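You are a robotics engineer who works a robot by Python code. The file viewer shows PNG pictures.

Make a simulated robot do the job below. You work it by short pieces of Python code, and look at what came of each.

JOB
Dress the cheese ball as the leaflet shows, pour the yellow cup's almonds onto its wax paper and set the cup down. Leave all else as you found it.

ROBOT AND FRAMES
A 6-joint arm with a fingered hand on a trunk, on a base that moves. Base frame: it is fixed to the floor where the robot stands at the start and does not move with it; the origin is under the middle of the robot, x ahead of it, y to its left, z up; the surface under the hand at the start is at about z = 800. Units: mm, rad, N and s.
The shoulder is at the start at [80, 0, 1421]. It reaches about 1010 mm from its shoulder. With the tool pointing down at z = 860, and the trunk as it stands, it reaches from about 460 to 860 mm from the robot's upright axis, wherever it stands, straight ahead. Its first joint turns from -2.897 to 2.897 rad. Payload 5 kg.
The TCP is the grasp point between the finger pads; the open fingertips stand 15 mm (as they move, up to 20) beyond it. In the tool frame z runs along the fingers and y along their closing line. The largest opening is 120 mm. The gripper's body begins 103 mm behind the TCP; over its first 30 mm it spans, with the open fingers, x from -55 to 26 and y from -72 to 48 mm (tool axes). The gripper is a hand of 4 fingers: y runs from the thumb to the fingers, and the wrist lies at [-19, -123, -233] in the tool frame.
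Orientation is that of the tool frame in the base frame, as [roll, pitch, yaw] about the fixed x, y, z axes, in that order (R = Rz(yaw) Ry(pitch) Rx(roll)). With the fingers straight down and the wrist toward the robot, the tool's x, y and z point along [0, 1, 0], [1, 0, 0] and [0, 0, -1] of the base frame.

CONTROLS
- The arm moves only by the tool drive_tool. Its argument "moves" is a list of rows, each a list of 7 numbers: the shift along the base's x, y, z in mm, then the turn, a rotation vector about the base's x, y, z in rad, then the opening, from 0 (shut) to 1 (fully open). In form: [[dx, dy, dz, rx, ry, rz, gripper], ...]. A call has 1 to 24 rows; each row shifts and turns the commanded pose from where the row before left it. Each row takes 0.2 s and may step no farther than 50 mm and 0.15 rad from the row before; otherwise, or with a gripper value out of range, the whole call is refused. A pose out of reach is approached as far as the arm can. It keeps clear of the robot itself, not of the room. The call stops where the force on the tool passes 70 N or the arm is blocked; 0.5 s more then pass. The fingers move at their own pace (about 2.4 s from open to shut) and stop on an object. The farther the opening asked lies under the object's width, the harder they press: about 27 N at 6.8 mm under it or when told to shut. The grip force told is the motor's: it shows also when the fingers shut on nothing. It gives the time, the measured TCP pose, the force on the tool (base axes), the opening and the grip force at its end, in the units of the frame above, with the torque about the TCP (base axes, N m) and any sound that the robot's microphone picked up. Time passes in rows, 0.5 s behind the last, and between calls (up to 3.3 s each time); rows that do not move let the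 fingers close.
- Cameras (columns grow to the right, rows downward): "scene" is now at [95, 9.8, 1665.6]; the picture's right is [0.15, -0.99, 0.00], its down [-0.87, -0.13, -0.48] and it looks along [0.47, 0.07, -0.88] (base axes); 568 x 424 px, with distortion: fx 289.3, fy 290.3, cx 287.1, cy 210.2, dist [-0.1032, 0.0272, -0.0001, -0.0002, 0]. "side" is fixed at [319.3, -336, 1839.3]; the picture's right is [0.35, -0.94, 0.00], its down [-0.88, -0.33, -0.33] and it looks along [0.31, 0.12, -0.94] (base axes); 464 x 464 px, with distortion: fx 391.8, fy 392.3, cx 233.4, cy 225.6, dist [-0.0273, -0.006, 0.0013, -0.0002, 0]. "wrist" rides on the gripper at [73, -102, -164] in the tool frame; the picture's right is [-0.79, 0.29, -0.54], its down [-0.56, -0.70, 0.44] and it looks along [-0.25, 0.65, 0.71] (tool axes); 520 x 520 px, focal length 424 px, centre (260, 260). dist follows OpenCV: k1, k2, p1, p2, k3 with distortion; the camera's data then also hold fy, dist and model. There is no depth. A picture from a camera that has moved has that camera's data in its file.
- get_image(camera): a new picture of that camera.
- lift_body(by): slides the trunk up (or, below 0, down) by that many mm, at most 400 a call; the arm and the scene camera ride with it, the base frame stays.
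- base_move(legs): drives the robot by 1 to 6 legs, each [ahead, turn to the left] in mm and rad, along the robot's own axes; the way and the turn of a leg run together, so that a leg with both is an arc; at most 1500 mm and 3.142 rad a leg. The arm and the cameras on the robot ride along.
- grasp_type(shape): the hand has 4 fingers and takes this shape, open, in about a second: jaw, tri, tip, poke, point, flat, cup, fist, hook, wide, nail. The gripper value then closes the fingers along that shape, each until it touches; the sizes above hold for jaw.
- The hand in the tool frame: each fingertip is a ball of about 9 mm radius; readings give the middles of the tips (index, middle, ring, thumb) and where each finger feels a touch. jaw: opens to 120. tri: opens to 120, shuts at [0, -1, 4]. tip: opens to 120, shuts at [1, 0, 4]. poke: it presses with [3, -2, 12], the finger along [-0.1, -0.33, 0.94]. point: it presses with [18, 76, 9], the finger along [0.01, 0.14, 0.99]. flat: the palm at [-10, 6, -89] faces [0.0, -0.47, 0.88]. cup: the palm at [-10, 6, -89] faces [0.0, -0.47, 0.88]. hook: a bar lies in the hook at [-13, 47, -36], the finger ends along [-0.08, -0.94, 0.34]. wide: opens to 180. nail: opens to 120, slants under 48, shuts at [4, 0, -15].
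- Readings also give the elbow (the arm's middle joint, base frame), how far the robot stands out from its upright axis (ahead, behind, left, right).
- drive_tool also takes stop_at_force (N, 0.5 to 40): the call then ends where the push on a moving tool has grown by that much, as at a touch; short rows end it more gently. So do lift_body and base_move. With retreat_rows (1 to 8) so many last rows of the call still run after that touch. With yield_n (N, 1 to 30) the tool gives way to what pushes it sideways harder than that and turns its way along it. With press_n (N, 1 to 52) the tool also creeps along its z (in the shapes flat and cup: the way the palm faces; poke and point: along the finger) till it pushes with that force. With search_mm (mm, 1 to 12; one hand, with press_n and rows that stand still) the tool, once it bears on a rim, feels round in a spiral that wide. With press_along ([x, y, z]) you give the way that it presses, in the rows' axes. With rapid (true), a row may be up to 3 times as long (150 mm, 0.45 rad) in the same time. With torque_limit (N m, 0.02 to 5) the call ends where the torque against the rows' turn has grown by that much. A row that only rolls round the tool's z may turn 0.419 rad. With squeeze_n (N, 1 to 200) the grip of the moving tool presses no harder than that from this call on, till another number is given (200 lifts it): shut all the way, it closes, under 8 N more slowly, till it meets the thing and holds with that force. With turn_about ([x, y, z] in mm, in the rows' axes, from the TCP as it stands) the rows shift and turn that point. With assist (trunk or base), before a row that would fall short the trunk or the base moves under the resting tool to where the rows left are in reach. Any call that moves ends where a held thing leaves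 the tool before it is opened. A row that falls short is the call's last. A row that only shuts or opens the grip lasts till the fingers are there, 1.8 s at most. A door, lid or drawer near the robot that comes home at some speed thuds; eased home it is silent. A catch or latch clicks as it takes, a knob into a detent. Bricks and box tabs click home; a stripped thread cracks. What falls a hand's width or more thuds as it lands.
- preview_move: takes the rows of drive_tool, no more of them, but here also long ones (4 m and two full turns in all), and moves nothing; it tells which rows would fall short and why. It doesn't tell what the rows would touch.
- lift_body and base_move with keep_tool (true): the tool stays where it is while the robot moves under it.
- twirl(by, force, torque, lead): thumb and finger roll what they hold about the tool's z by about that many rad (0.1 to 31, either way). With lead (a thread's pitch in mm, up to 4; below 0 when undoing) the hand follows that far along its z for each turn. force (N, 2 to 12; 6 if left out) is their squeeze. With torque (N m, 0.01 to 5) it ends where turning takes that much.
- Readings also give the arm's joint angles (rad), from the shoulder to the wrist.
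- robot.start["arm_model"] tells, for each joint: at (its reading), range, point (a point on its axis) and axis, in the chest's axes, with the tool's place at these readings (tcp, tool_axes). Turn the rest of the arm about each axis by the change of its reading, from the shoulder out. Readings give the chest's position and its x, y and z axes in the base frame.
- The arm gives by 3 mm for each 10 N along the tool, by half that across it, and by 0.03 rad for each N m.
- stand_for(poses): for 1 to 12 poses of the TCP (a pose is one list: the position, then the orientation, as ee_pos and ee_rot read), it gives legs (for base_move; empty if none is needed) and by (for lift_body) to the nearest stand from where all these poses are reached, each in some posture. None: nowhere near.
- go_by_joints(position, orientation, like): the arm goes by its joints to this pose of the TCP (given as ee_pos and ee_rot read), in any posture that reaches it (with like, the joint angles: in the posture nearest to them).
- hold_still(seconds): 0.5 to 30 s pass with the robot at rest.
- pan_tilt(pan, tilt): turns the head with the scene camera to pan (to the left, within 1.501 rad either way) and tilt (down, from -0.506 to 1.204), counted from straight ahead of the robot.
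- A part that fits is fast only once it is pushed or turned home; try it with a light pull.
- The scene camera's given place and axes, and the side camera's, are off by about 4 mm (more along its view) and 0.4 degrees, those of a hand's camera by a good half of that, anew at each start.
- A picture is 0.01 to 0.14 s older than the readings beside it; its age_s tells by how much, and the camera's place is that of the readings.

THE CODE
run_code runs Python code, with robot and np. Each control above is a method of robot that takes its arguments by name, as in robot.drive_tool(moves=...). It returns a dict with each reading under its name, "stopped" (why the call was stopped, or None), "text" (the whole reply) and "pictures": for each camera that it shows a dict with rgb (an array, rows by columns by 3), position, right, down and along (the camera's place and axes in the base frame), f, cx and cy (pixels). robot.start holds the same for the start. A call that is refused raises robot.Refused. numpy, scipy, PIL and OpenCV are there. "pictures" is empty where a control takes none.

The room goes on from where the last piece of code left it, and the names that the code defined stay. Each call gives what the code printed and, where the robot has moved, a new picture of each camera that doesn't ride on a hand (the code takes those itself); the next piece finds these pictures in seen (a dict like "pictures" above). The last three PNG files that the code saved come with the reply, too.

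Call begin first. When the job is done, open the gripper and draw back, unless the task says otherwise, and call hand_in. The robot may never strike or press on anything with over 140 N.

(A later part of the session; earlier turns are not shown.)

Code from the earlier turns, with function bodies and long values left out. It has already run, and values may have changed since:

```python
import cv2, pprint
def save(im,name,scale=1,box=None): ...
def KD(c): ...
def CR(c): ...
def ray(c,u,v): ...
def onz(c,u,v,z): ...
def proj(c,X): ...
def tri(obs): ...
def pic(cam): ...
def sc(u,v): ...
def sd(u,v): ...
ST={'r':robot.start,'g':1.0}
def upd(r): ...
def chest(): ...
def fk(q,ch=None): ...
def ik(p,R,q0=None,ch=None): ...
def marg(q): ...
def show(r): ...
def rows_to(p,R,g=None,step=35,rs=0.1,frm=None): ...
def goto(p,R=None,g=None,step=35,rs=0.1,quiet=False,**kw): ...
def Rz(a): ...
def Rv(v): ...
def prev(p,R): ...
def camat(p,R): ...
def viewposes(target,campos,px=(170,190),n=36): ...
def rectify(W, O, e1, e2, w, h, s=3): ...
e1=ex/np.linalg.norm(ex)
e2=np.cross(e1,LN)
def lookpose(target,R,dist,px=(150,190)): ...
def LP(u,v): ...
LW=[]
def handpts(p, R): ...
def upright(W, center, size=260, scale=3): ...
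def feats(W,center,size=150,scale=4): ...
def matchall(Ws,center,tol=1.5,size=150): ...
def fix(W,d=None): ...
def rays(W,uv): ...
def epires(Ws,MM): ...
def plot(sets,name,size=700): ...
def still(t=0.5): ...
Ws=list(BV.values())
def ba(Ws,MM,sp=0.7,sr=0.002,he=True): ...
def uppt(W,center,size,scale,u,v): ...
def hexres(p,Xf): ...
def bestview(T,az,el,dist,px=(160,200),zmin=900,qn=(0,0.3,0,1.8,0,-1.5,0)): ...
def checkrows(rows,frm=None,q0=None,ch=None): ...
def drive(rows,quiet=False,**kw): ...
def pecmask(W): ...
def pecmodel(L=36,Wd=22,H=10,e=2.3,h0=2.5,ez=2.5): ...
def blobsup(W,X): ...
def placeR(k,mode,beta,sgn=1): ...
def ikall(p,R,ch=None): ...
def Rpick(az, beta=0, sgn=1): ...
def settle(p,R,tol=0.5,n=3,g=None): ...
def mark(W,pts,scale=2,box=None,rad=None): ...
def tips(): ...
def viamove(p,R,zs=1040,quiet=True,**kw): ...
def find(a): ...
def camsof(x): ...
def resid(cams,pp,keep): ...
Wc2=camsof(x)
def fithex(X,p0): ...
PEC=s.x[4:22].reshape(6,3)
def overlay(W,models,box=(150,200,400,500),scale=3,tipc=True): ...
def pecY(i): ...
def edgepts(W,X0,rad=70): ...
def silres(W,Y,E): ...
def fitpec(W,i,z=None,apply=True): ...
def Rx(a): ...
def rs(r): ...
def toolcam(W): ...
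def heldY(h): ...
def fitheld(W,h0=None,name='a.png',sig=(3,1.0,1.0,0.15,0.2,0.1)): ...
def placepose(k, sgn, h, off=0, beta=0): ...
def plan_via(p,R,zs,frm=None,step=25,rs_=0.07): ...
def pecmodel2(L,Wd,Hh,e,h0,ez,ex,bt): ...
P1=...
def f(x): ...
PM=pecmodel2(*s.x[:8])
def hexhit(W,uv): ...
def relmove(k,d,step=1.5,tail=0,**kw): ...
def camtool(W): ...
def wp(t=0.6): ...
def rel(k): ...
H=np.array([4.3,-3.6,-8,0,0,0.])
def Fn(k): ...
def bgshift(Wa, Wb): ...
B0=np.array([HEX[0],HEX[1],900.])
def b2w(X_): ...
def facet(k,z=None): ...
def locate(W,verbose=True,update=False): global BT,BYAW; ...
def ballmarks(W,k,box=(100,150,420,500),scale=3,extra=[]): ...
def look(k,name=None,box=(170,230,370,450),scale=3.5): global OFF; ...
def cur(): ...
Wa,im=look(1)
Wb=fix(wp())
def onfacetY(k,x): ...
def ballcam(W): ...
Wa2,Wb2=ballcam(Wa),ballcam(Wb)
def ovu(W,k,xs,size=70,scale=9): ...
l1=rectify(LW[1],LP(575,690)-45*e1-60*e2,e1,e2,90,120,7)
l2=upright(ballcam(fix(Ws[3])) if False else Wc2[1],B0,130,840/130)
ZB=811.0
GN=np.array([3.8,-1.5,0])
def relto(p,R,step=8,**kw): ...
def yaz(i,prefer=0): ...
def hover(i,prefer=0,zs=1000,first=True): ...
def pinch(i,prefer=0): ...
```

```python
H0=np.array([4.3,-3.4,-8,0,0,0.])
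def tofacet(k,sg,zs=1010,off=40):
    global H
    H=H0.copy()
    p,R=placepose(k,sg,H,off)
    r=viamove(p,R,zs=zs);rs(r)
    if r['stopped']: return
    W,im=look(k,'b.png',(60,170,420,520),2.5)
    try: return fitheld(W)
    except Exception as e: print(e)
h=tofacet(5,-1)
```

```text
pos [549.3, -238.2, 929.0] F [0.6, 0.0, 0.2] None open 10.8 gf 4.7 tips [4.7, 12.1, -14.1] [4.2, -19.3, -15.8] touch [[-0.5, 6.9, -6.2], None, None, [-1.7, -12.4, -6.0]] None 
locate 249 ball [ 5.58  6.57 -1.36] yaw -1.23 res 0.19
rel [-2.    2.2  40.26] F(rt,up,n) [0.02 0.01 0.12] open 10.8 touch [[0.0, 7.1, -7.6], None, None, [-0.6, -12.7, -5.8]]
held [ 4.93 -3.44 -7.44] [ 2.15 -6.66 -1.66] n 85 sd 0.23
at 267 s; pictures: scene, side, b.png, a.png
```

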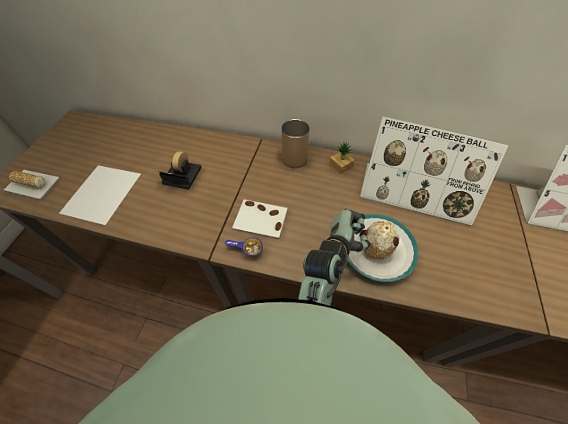

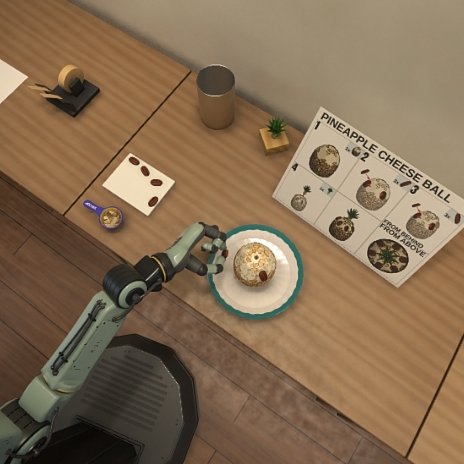

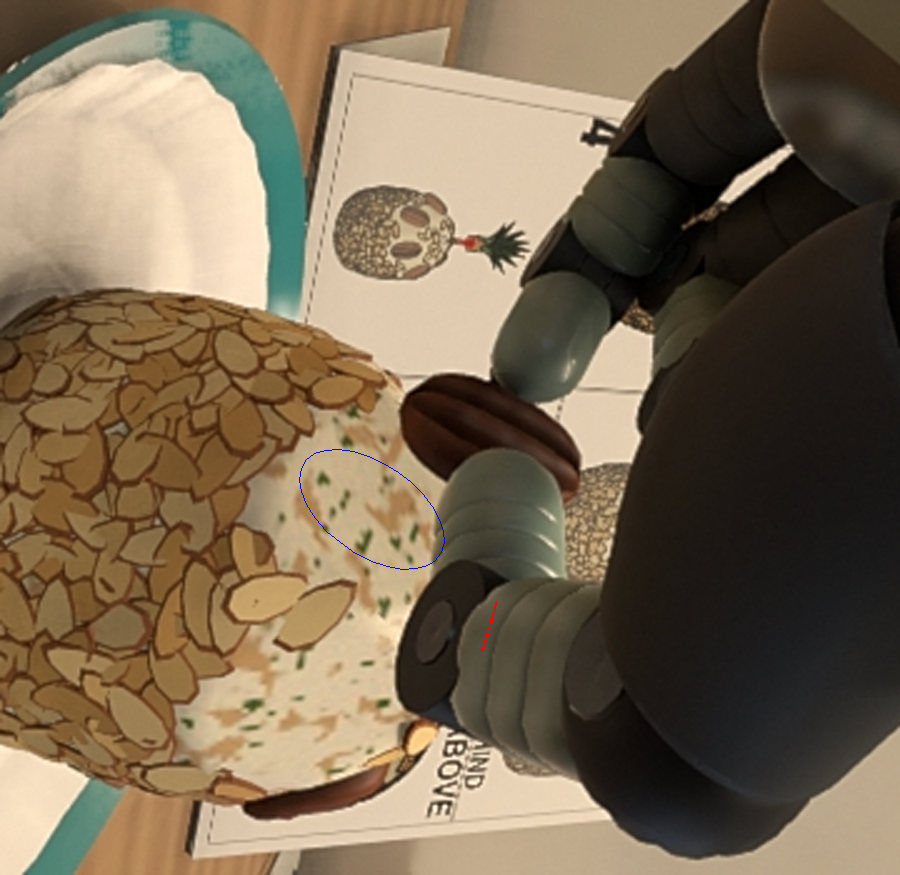

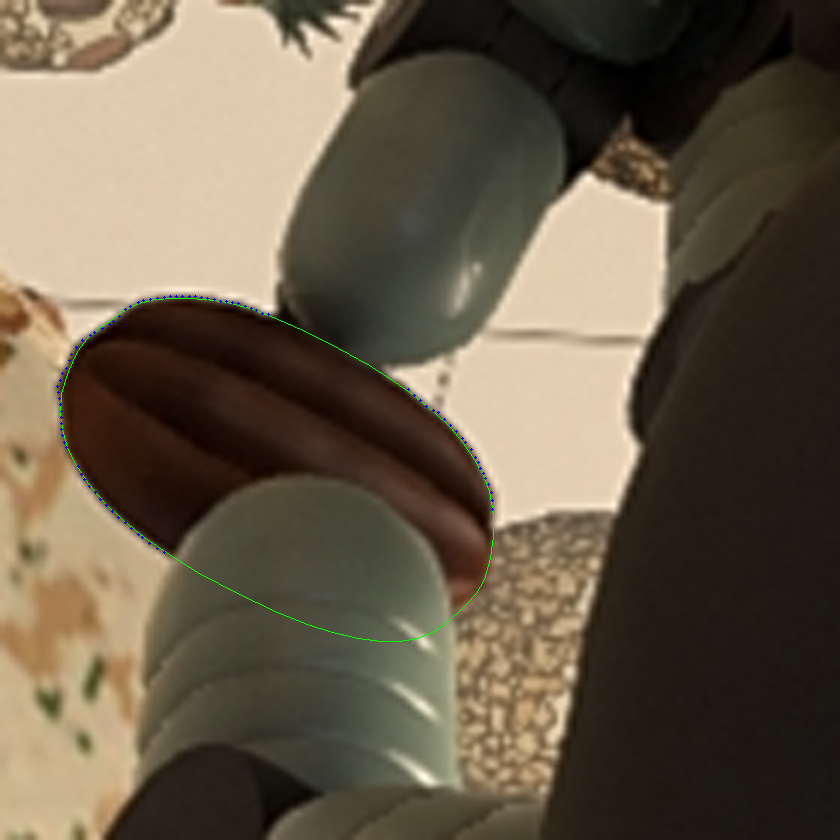

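```python
def closein(k):
    for n_ in (12,4):
        d=rel(k);relmove(k,[-d[0],-d[1],n_-d[2]],step=5 if n_==12 else 2)
        W,im=look(k)
    d=rel(k)
    if np.hypot(d[0],d[1])>1.0:
        relmove(k,[-d[0],-d[1],0]);W,im=look(k)
    return im
def pressin(k,fmax=4.2,nmax=12,first=True):
    d=rel(k)
    if first: relmove(k,[0,0,1.0-d[2]],step=0.8);W,im=look(k)
    for i in range(nmax):
        F=Fn(k)
        if F>fmax: break
        r=relmove(k,[0,-0.15 if F>1 else 0,-0.6],step=0.6);W,im=look(k)
        if r['stopped']: break
    return im
H=np.array([4.8,-3.4,-7.7,0,0,0.])
im0=closein(5);im1=pressin(5)
save(np.hstack([im0,im1]),'a.png')
```

```text
locate 109 ball [ 5.    6.99 -0.06] yaw -1.17 res 0.3
rel [ 0.08 -0.52 11.93] F(rt,up,n) [-0.22  0.16  0.11] open 10.8 touch [[0.4, 6.6, -7.4], None, None, [-1.0, -12.1, -5.9]]
locate 96 ball [ 5.22  5.11 -0.98] yaw -1.17 res 0.37
rel [0.77 0.18 4.64] F(rt,up,n) [-0.35  0.11 -0.2 ] open 10.8 touch [[0.3, 6.8, -6.7], None, None, [-1.3, -13.2, -5.8]]
locate 76 ball [4.53 3.8  0.43] yaw -1.25 res 0.31
rel [ 0.51 -0.26  1.23] F(rt,up,n) [-0.08 -0.06 -0.08] open 10.7 touch [[0.7, 6.3, -6.8], None, None, [-0.1, -12.5, -7.5]]
locate 71 ball [ 6.67  5.2  -0.08] yaw -1.72 res 0.42
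rel [ 0.76 -1.34  1.25] F(rt,up,n) [-0.38  0.34  0.2 ] open 10.7 touch [[0.9, 6.1, -7.1], None, None, [1.4, -12.1, -7.9]]
locate 72 ball [ 5.02  5.09 -0.51] yaw -1.57 res 0.34
rel [ 0.83 -1.22  0.89] F(rt,up,n) [-0.26 -0.62  1.08] open 10.7 touch [[1.3, 6.0, -7.1], None, None, [0.5, -12.0, -7.9]]
locate 68 ball [ 5.01  5.35 -0.43] yaw -1.65 res 0.33
rel [ 0.67 -1.07  0.09] F(rt,up,n) [-0.7   0.64  2.9 ] open 10.8 touch [[1.0, 4.9, -7.0], None, None, [-0.4, -12.5, -8.5]]
locate 78 ball [ 6.97  4.11 -0.9 ] yaw -1.74 res 0.39
rel [ 0.71 -1.17  0.43] F(rt,up,n) [0.27 1.56 3.46] open 11.4 touch [[0.7, 6.2, -6.8], None, None, [-0.3, -12.4, -8.5]]
locate 65 ball [ 6.66  4.87 -0.78] yaw -1.47 res 0.37
rel [ 0.4  -0.88 -0.33] F(rt,up,n) [0.38 1.09 3.47] open 11.4 touch [[0.9, 6.3, -7.4], None, None, [-0.1, -12.4, -8.7]]
locate 66 ball [ 6.89  4.18 -0.92] yaw -1.75 res 0.35
rel [ 0.66 -1.12  0.37] F(rt,up,n) [0.4  1.6  3.19] open 11.4 touch [[0.7, 5.8, -7.6], None, None, [-0.2, -12.5, -8.1]]
locate 66 ball [ 6.82  4.2  -0.84] yaw -1.74 res 0.32
rel [ 0.47 -1.21 -0.24] F(rt,up,n) [0.56 1.69 4.96] open 11.7 touch [[1.6, 6.5, -7.3], None, None, [-0.3, -11.7, -7.8]]
at 281 s; pictures: scene, side, a.png
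```

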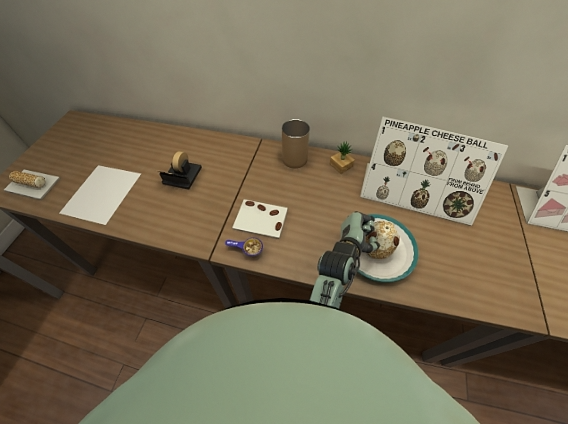

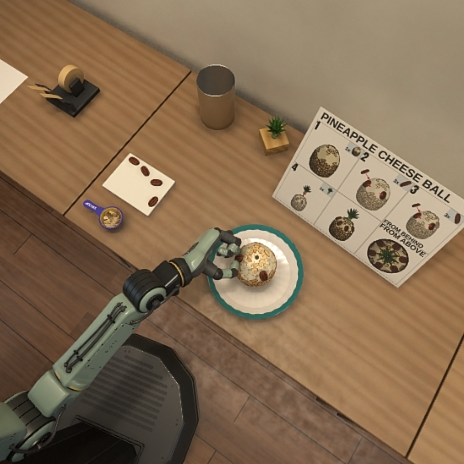

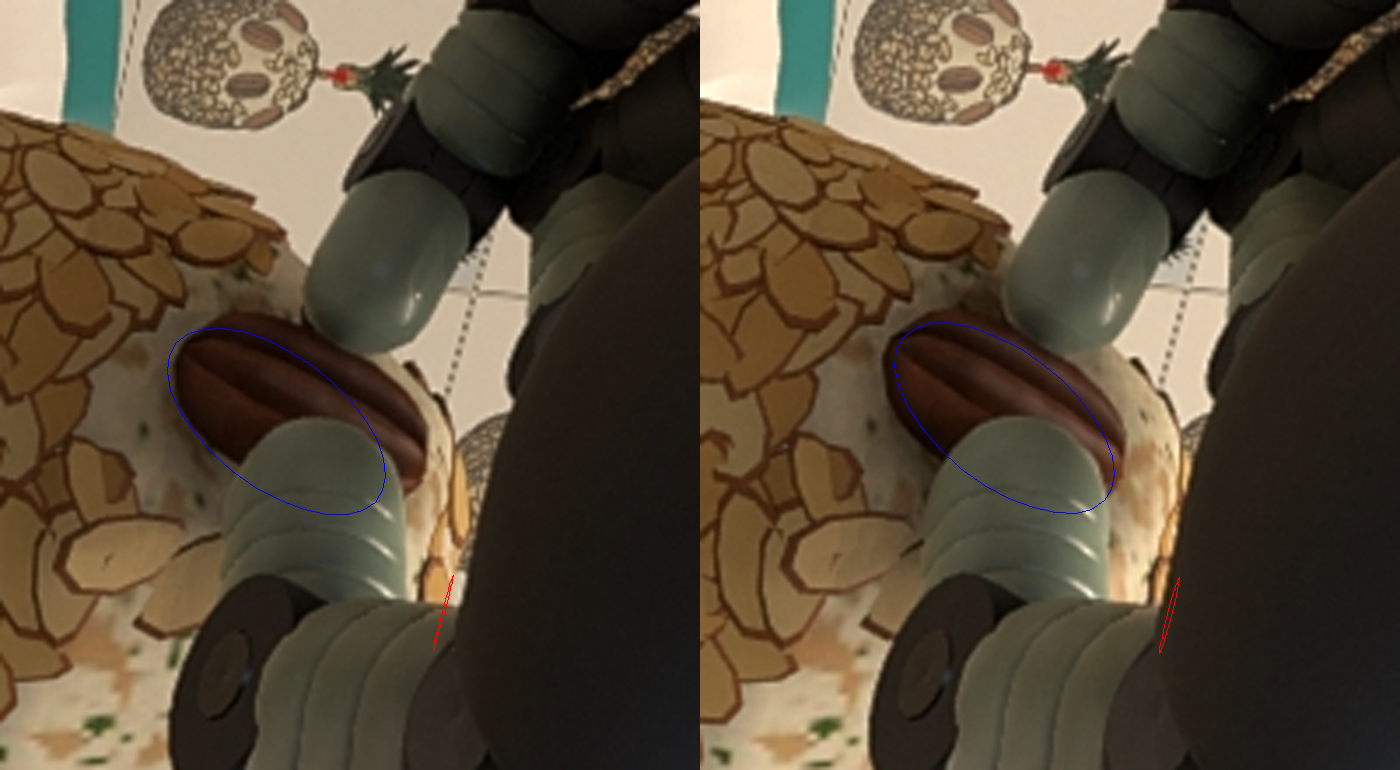

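```python
def FF(k,t=1.5):
    r=still(t);c,n,up,rt=facet(k);F=np.array(r['mean force']);return np.array([F@rt,F@up,F@n])
for i in range(16):
    r=relmove(5,[0,0.08,0.3],step=0.4);F=FF(5);print(i,F,ST['r']['opening'],ST['r']['fingertips'][0],ST['r']['fingertips'][3])
    if F[2]<-0.45: break
W,im=look(5,'a.png')
```

```text
0 [0.68 1.77 5.41] 11.7 [5.1, 12.5, -15.1] [3.2, -18.9, -16.1]
1 [1.18 1.21 4.01] 11.6 [5.1, 12.5, -15.1] [3.9, -18.8, -15.9]
2 [-0.4  1.6  3.3] 11.2 [5.1, 12.5, -15.1] [3.9, -18.8, -15.9]
3 [-0.57  1.7   3.2 ] 11.2 [5.1, 12.5, -15.1] [3.9, -18.8, -15.9]
4 [-0.4   1.42  2.9 ] 11.2 [5.1, 12.5, -15.1] [3.9, -18.8, -15.9]
5 [-0.56 -0.88  2.39] 11.4 [5.0, 13.3, -13.8] [3.9, -18.8, -15.9]
6 [0.09 0.02 0.72] 11.1 [5.0, 13.3, -13.8] [3.9, -18.8, -15.9]
7 [0.28 0.23 0.58] 11.1 [5.0, 13.3, -13.8] [3.9, -18.8, -15.9]
8 [0.05 0.46 0.62] 11.1 [5.0, 13.3, -13.8] [3.9, -18.8, -15.9]
9 [-0.15 -0.35  0.37] 10.9 [5.0, 13.3, -13.8] [3.9, -18.8, -15.9]
10 [ 0.01 -0.04  0.59] 10.8 [5.0, 13.3, -13.8] [3.9, -18.8, -15.9]
11 [ 0.2  -0.09  0.04] 11.2 [5.1, 12.5, -14.5] [3.9, -18.8, -15.9]
12 [-0.18 -0.05  0.25] 11.2 [4.8, 12.2, -15.3] [3.9, -18.8, -15.9]
13 [-0.05 -0.12 -0.06] 11.4 [5.3, 12.6, -14.6] [2.5, -19.0, -15.8]
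14 [ 0.22 -0.14 -0.15] 11.4 [5.3, 12.6, -14.6] [2.5, -19.0, -15.8]
15 [-0.01 -0.14  0.12] 11.4 [5.3, 12.6, -14.6] [2.5, -19.0, -15.8]
locate 71 ball [6.08 4.42 1.1 ] yaw -1.51 res 0.34
rel [-0.05 -1.18  2.18] F(rt,up,n) [-0.23 -0.15  0.42] open 11.4 touch [[0.8, 5.2, -7.3], None, None, [0.0, -11.8, -7.3]]
at 311 s; pictures: scene, side, a.png
```

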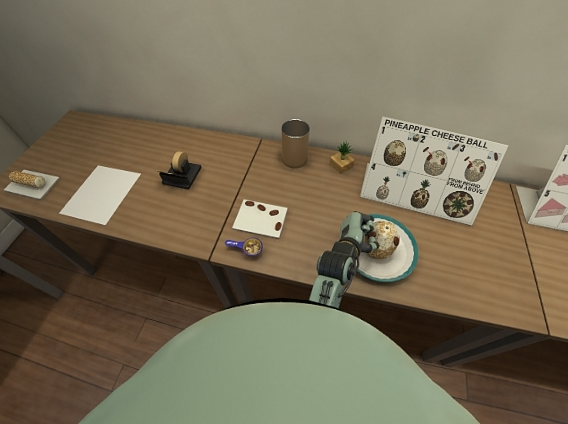

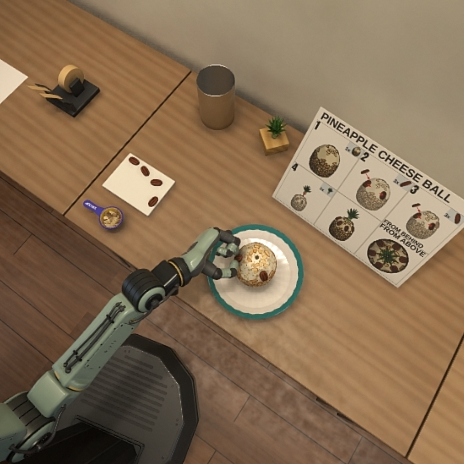

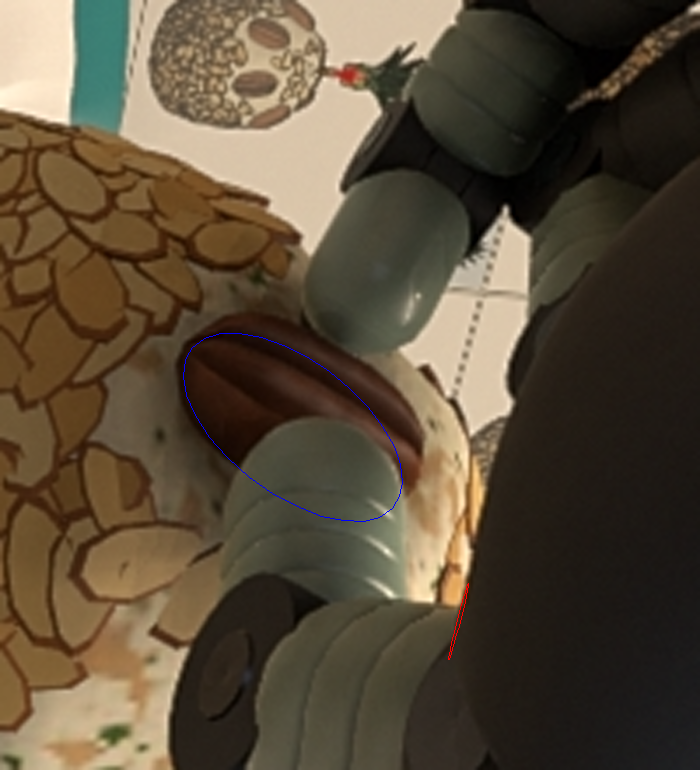

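```python
def fservo(k,N,ratio=0.5,nmax=25,verbose=True,tol=0.4):
    F=FF(k,0.5)
    for i in range(nmax):
        if F[2]>N-tol: break
        if F[2]<0.8: d=[0,0,-0.6]
        else:
            Nt=min(N,F[2]+1.5)
            d=[float(np.clip(0.15*F[0],-0.2,0.2)),float(np.clip(-0.22*(ratio*Nt-F[1]),-0.6,0.3)),-0.45 if F[1]>ratio*F[2]-1.2 else -0.15]
        r=relmove(k,d,step=1.0);F=FF(k,0.5)
        if verbose: print(i,np.array(d),F,ST['r']['opening'],r.get('sound') or '',[k_ for k_ in r if 'sound' in k_ or 'heard' in k_])
        if r['stopped']: break
    return F
Sb=pic('side')
d=rel(5);relmove(5,[0,1.5,0]);W,im0=look(5)
fservo(5,8.0)
W,im1=look(5);print(bgshift(Sb,pic('side')))
save(np.hstack([im0,im1]),'a.png')
```

```text
locate 91 ball [ 4.64  4.19 -0.08] yaw -1.54 res 0.34
rel [ 0.24 -0.04  1.96] F(rt,up,n) [ 0.12 -0.17 -0.08] open 11.4 touch [[0.6, 6.2, -6.8], None, None, [0.0, -11.9, -6.5]]
0 [ 0.   0.  -0.6] [-0.02  0.34 -0.09] 10.5  []
1 [ 0.   0.  -0.6] [-0.2   0.21  0.33] 10.5  []
2 [ 0.   0.  -0.6] [-0.07  0.07  0.23] 10.5  []
3 [ 0.   0.  -0.6] [ 0.07 -0.3  -0.16] 10.5  []
4 [ 0.   0.  -0.6] [-0.28  1.04  2.1 ] 10.9  []
5 [-0.04 -0.17 -0.45] [-0.8   1.28  3.  ] 10.9  []
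6 [-0.12 -0.21 -0.45] [0.25 0.98 3.34] 10.9  []
7 [ 0.04 -0.32 -0.45] [0.71 0.93 3.3 ] 10.9  []
8 [ 0.11 -0.32 -0.45] [-0.49  0.73  2.9 ] 12.4  []
9 [-0.07 -0.32 -0.45] [-0.21  2.63  3.97] 12.6  []
10 [-0.03 -0.02 -0.45] [-0.33  2.5   3.8 ] 12.6  []
11 [-0.05 -0.03 -0.45] [-0.25  0.74  4.35] 12.5  []
12 [-0.04 -0.48 -0.15] [0.37 2.32 6.36] 11.6  []
13 [ 0.06 -0.35 -0.45] [-0.38  3.46  5.41] 11.5  []
14 [-0.06  0.   -0.45] [0.94 3.43 6.24] 12.0  []
15 [ 0.14 -0.1  -0.45] [1.   3.53 6.69] 12.0  []
16 [ 0.15 -0.1  -0.45] [0.62 3.85 7.31] 12.0  []
17 [ 0.09 -0.03 -0.45] [0.42 3.81 7.02] 12.0  []
18 [ 0.06 -0.04 -0.45] [0.37 3.15 7.17] 12.0  []
19 [ 0.06 -0.19 -0.45] [-0.85  3.09  7.53] 12.0  []
20 [-0.13 -0.2  -0.45] [0.56 3.79 9.28] 12.1  []
locate 64 ball [ 5.59  2.3  -0.88] yaw -0.94 res 0.34
rel [ 0.68 -1.61 -1.51] F(rt,up,n) [0.05 3.94 8.86] open 12.1 touch [[1.6, 7.2, -7.3], None, None, [1.6, -12.0, -8.8]]
[array([3.99, 0.76], dtype=float32), array([4.65, 2.33], dtype=float32)]
at 332 s; pictures: scene, side, a.png
```

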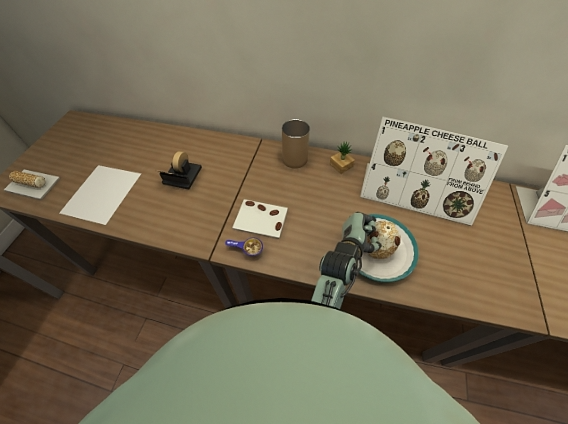

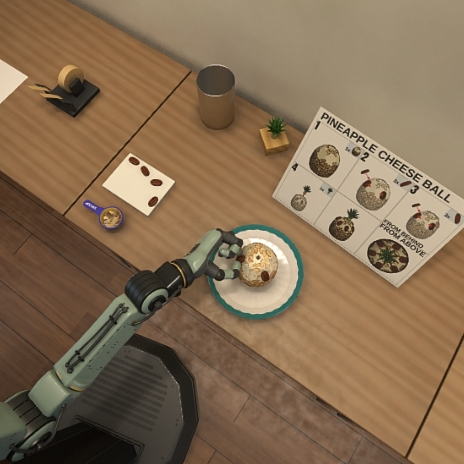

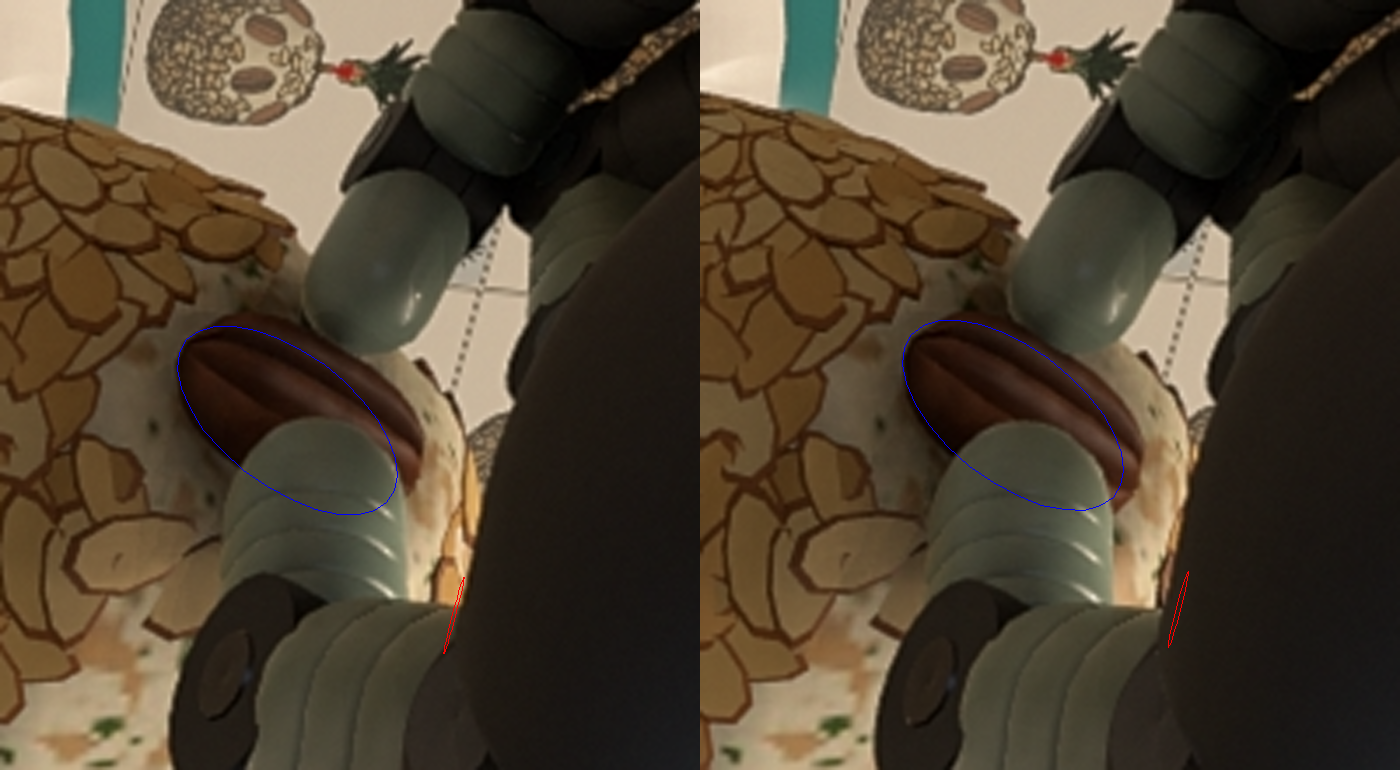

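```python
def pulltest(k,nmax=24,lim=-0.5):
    F=FF(k,0.5);z=0
    for i in range(nmax):
        st=0.6 if F[2]>3 else 0.3
        r=relmove(k,[float(np.clip(0.1*F[0],-0.15,0.15)),float(np.clip(0.08*F[1],-0.2,0.3)),st],step=1);F=FF(k,1.0);print(i,F,ST['r']['opening'])
        if F[2]<lim or r['stopped']: break
        z=z+1 if np.abs(F).max()<0.35 else 0
        if z>=4: break
    return F
pulltest(5)
W,im=look(5,'a.png')
```

```text
0 [-1.09  3.45  6.84] 12.0
1 [0.65 4.23 5.55] 12.0
2 [-0.63  3.17  4.56] 11.6
3 [-0.53  2.88  4.31] 11.6
4 [-0.65  1.56  3.5 ] 11.7
5 [-0.47  2.49  1.83] 11.0
6 [-0.57  2.35  1.75] 11.0
7 [-0.62  2.22  1.71] 11.0
8 [ 0.47 -0.77  0.73] 10.9
9 [ 0.44 -0.42 -0.02] 10.9
10 [0.2  0.17 0.32] 11.0
11 [ 0.03 -0.12  0.1 ] 11.0
12 [ 0.02 -0.19  0.34] 11.0
13 [ 0.2   0.15 -0.06] 11.0
locate 62 ball [ 6.73  2.77 -0.12] yaw -0.42 res 0.42
rel [ 0.45 -2.45 -0.34] F(rt,up,n) [-0.32 -0.15  0.04] open 11.0 touch [[0.1, 6.1, -6.9], None, None, [-1.2, -11.8, -6.4]]
at 352 s; pictures: scene, side, a.png
```

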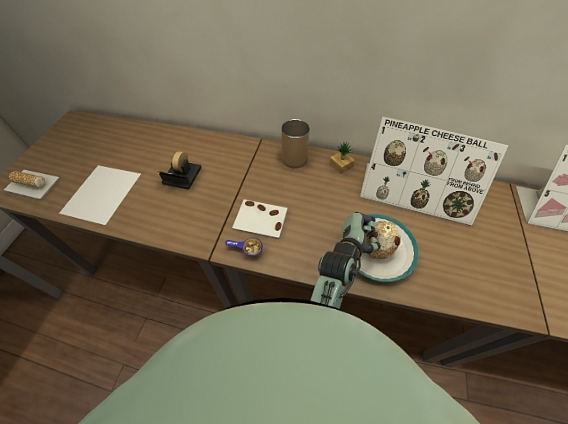

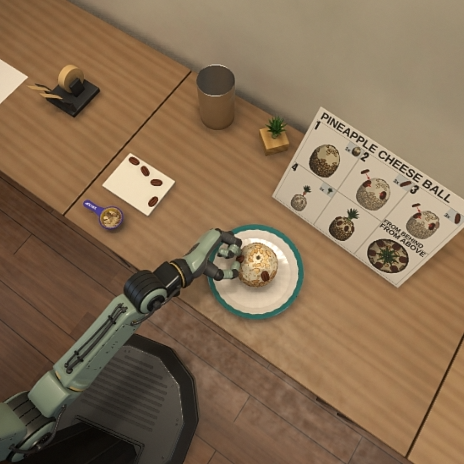

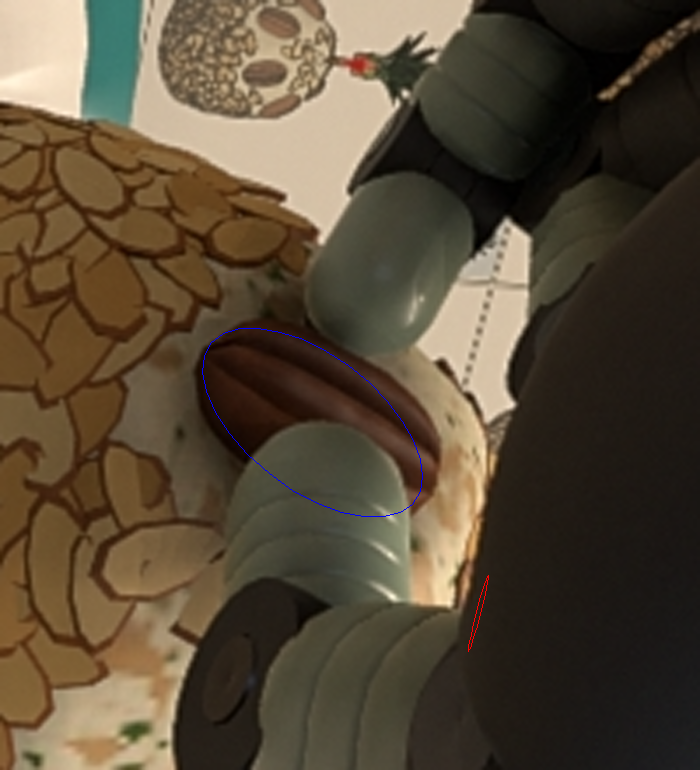

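```python
ims=[W['rgb']]
for i in range(10):
    r=relmove(5,[0,0,0.3],step=1);F=FF(5,2.5);print(i,F,ST['r']['opening'],ST['r']['fingertips'][0],ST['r']['fingertips'][3])
    if F[2]<-0.5 or r['stopped']: break
W,im=look(5);ims.append(W['rgb'])
save(np.hstack([a[270:410,200:350] for a in ims]),'a.png',5)
```

```text
0 [-0.09  0.04  0.21] 11.0 [5.5, 13.1, -14.6] [3.1, -19.3, -15.8]
1 [ 0.14  0.29 -0.22] 11.0 [5.5, 13.1, -14.6] [3.1, -19.3, -15.8]
2 [ 0.08  0.08 -0.02] 11.0 [5.5, 13.1, -14.6] [3.1, -19.3, -15.8]
3 [-0.12 -0.03 -0.19] 11.0 [5.5, 13.1, -14.6] [3.1, -19.3, -15.8]
4 [ 0.02 -0.12  0.  ] 11.0 [5.5, 13.1, -14.6] [3.1, -19.3, -15.8]
5 [-0.16  0.02  0.06] 11.0 [5.5, 13.1, -14.6] [3.1, -19.3, -15.8]
6 [-0.14 -0.19 -0.03] 11.0 [5.5, 13.1, -14.6] [3.1, -19.3, -15.8]
7 [ 0.03  0.11 -0.17] 11.0 [5.5, 13.1, -14.6] [3.1, -19.3, -15.8]
8 [-0.04 -0.13  0.15] 10.5 [5.5, 13.1, -14.6] [3.1, -19.3, -15.8]
9 [-0.04  0.22 -0.06] 11.1 [4.9, 12.9, -14.6] [4.1, -19.8, -16.1]
locate 65 ball [ 6.74  2.61 -0.35] yaw -0.55 res 0.34
rel [-0.52 -3.12  4.12] F(rt,up,n) [ 0.08 -0.06 -0.01] open 11.1 touch [[1.1, 6.1, -7.1], None, None, [-0.2, -11.4, -6.3]]
at 382 s; pictures: scene, side, a.png
```

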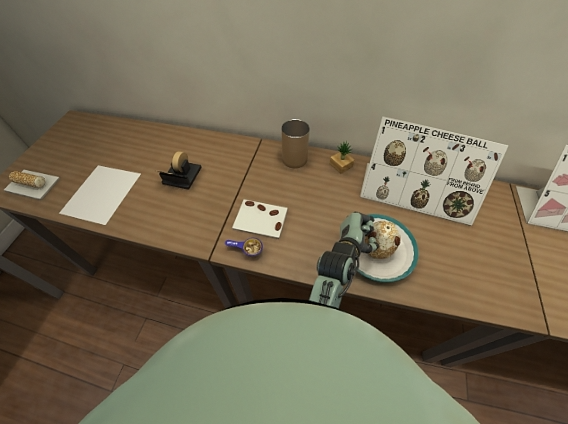

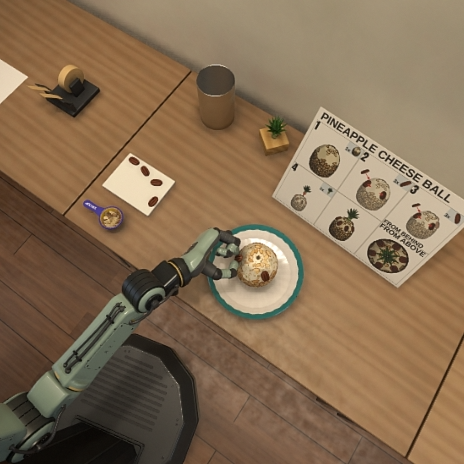

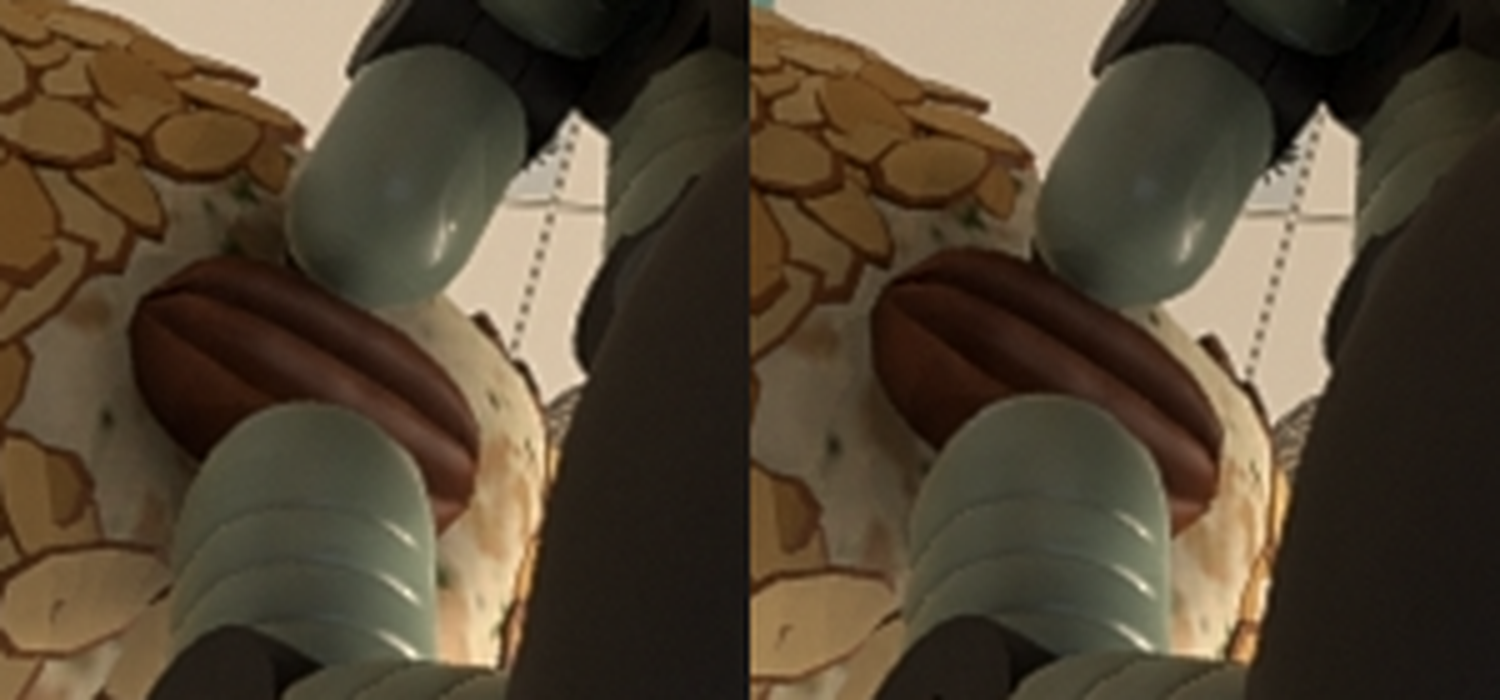

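```python
relmove(5,[0,0,14],step=4);W,im=look(5)
h=fitheld(W,name='b.png')
```

```text
locate 117 ball [ 6.96  1.04 -0.43] yaw -0.74 res 0.32
rel [ 0.67 -3.   18.2 ] F(rt,up,n) [-0.55 -0.08 -0.06] open 11.1 touch [[1.0, 6.0, -7.3], None, None, [-0.1, -12.0, -6.1]]
held [ 3.58 -3.58 -8.03] [ 3.03 -3.85  1.68] n 59 sd 0.31
at 383 s; pictures: scene, side, b.png
```

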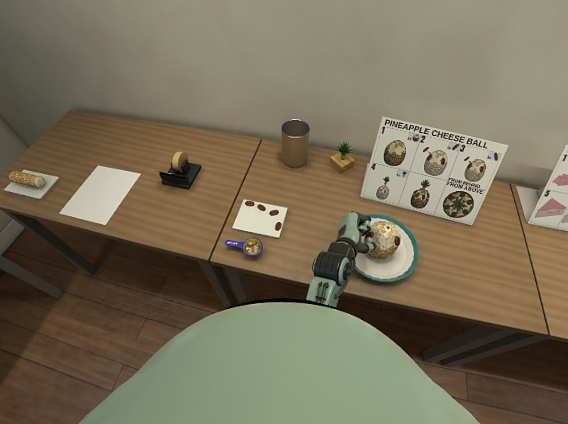

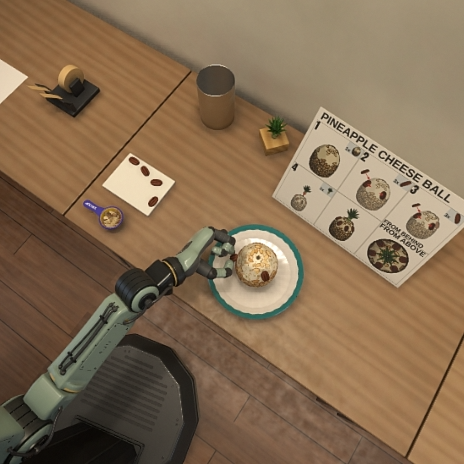

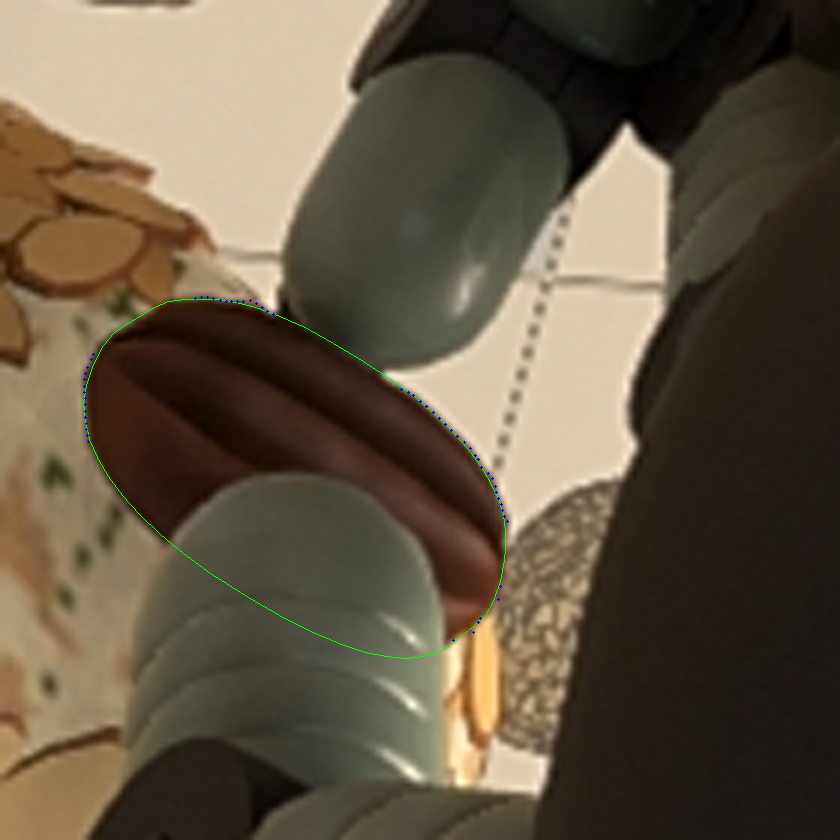

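```python
H=np.array([3.6,-3.5,-8,0,0,0.])
def closein(k,u=0.5):
    for n_ in (10,3.5):
        d=rel(k)
        if d[2]<n_+2: continue
        relmove(k,[-d[0],u-d[1],n_-d[2]],step=5 if n_==10 else 2)
        W,im=look(k)
    d=rel(k)
    if np.hypot(d[0],d[1]-u)>0.9:
        relmove(k,[-d[0],u-d[1],0]);W,im=look(k)
    d=rel(k);relmove(k,[0,0,1.2-d[2]],step=0.8);W,im=look(k)
    return im
im0=closein(5)
F=fservo(5,6.5,ratio=0.55)
W,im1=look(5)
for i in range(12):
    r=relmove(5,[float(np.clip(0.1*F[0],-0.15,0.15)),float(np.clip(-0.2*(2.8-F[1]),-0.4,0.3)),0.4 if F[2]>2 else 0.25],step=1);F=FF(5,0.8);print('ease',i,F)
    if F[2]<0.9: break
W,im2=look(5)
save(np.hstack([im1,im2]),'a.png')
```

```text
locate 103 ball [ 6.88  2.19 -1.7 ] yaw -1.0 res 0.31
rel [ 0.    0.08 10.21] F(rt,up,n) [-0.    0.13 -0.06] open 11.2 touch [[-0.1, 5.2, -7.6], None, None, [-1.0, -12.2, -7.2]]
locate 93 ball [ 5.89  0.79 -0.11] yaw -1.17 res 0.33
rel [-0.75  0.35  4.86] F(rt,up,n) [0.12 0.07 0.03] open 11.2 touch [[0.5, 6.9, -6.8], None, None, [-0.4, -11.9, -6.6]]
locate 75 ball [ 7.25  0.73 -0.06] yaw -1.16 res 0.3
rel [ 0.2  -0.1   0.57] F(rt,up,n) [-0.17  0.01  0.93] open 10.9 touch [[-0.1, 5.7, -7.6], None, None, [0.2, -11.7, -6.2]]
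0 [ 0.   0.  -0.6] [-0.59  0.92  2.73] 11.2  []
1 [-0.09 -0.31 -0.45] [-0.88  1.33  2.67] 11.2  []
2 [-0.13 -0.21 -0.45] [-1.03  1.61  2.97] 11.1  []
3 [-0.15 -0.19 -0.45] [0.26 0.51 4.39] 11.2  []
4 [ 0.04 -0.6  -0.15] [-0.46  2.55  4.02] 11.2  []
5 [-0.07 -0.11 -0.45] [-0.4   2.38  4.33] 11.2  []
6 [-0.06 -0.18 -0.45] [1.05 2.58 4.24] 11.2  []
7 [ 0.16 -0.13 -0.45] [0.97 1.85 5.73] 11.6  []
8 [ 0.15 -0.38 -0.15] [1.43 3.43 5.24] 11.6  []
9 [ 0.2  -0.03 -0.45] [1.19 3.39 5.06] 11.6  []
10 [ 0.18 -0.04 -0.45] [1.04 3.23 6.08] 11.7  []
11 [ 0.16 -0.08 -0.45] [-0.8   3.06  6.42] 11.8  []
locate 64 ball [ 6.58 -0.77 -0.16] yaw -0.99 res 0.44
rel [ 0.06 -0.32 -0.55] F(rt,up,n) [-0.33  3.23  6.52] open 11.8 touch [[-0.2, 6.2, -8.5], None, None, [-0.3, -12.1, -8.8]]
ease 0 [-0.64  3.12  6.41]
ease 1 [-0.22  3.2   6.58]
ease 2 [-0.57  2.69  4.09]
ease 3 [-0.88  2.63  3.93]
ease 4 [-0.29  3.49  2.56]
ease 5 [-0.31  3.29  2.66]
ease 6 [-0.24  3.75  2.18]
ease 7 [-0.35  2.9   1.48]
ease 8 [-0.18  2.45  1.58]
ease 9 [-0.5   2.61  1.55]
ease 10 [ 0.22 -0.12  0.33]
locate 65 ball [7.25 0.32 0.42] yaw -0.9 res 0.34
rel [ 0.03 -2.13  0.64] F(rt,up,n) [ 0.13 -0.03  0.81] open 10.9 touch [[1.1, 5.4, -7.1], None, None, [-0.6, -12.4, -7.2]]
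at 413 s; pictures: scene, side, a.png
```

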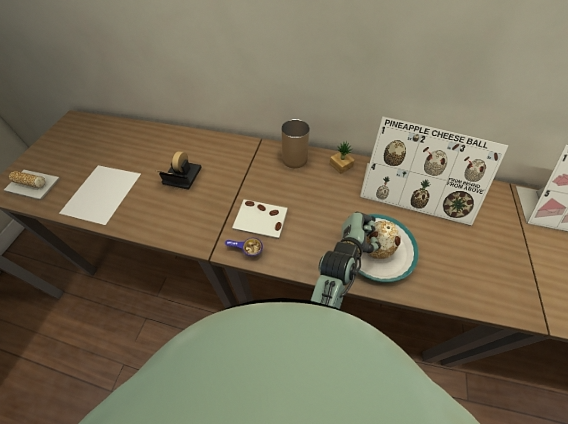

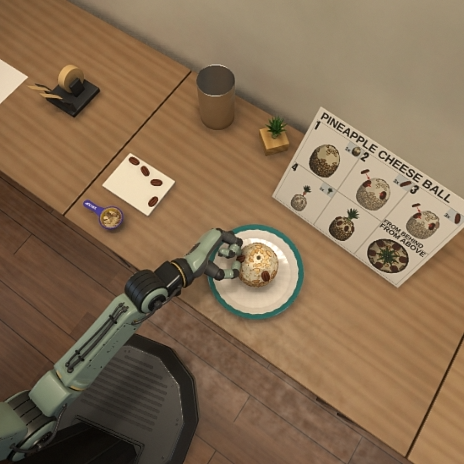

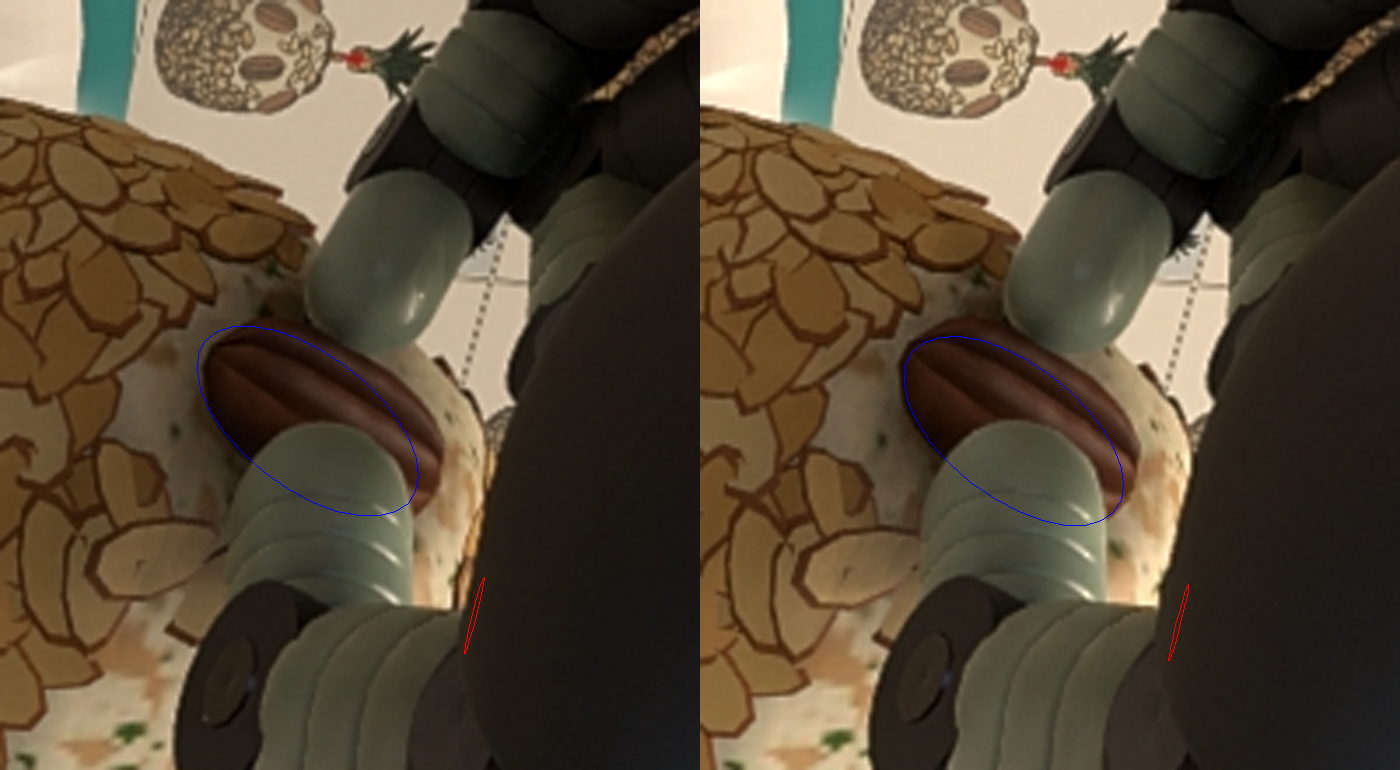

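```python
relmove(5,[0,0,3.5]);W,im=look(5)
H=np.array([3.2,-3.5,-8,0,0,0.])
im0=closein(5)
F=fservo(5,6.5,ratio=0.45,verbose=False);print(F)
still(1.5)
W,im1=look(5)
r=drive([[0,0,0,0,0,0,0.2]],True)
W,im2=look(5)
save(np.hstack([im1,im2]),'a.png')
```

```text
locate 72 ball [6.07 0.26 0.3 ] yaw -0.9 res 0.34
rel [-0.26 -0.81  1.91] F(rt,up,n) [-0.04 -0.15  0.37] open 10.9 touch [[-0.6, 5.8, -7.1], None, None, [-0.4, -12.8, -6.5]]
locate 79 ball [ 5.1   0.25 -0.23] yaw -0.94 res 0.35
rel [-0.45 -0.31  2.8 ] F(rt,up,n) [ 0.26 -0.06 -0.22] open 10.7 touch [[0.5, 6.9, -6.5], None, None, [-0.9, -12.0, -5.7]]
locate 58 ball [ 7.19  0.72 -0.64] yaw -0.97 res 0.34
rel [ 0.1  -1.34  1.35] F(rt,up,n) [ 0.11 -0.21  0.4 ] open 10.7 touch [[0.5, 7.0, -7.6], None, None, [-1.1, -12.2, -5.4]]
[0.66 1.99 6.2 ]
locate 64 ball [ 6.69 -1.09 -0.1 ] yaw -0.84 res 0.37
rel [-0.04 -1.28 -0.41] F(rt,up,n) [0.88 1.84 5.79] open 11.7 touch [[0.5, 5.7, -8.4], None, None, [0.4, -12.3, -7.8]]
locate 59 ball [ 6.85 -1.65 -0.15] yaw -1.08 res 0.38
rel [ 0.16 -1.55  0.21] F(rt,up,n) [-0.19  0.35 -0.06] open 24.4 touch None
at 434 s; pictures: scene, side, a.png
```

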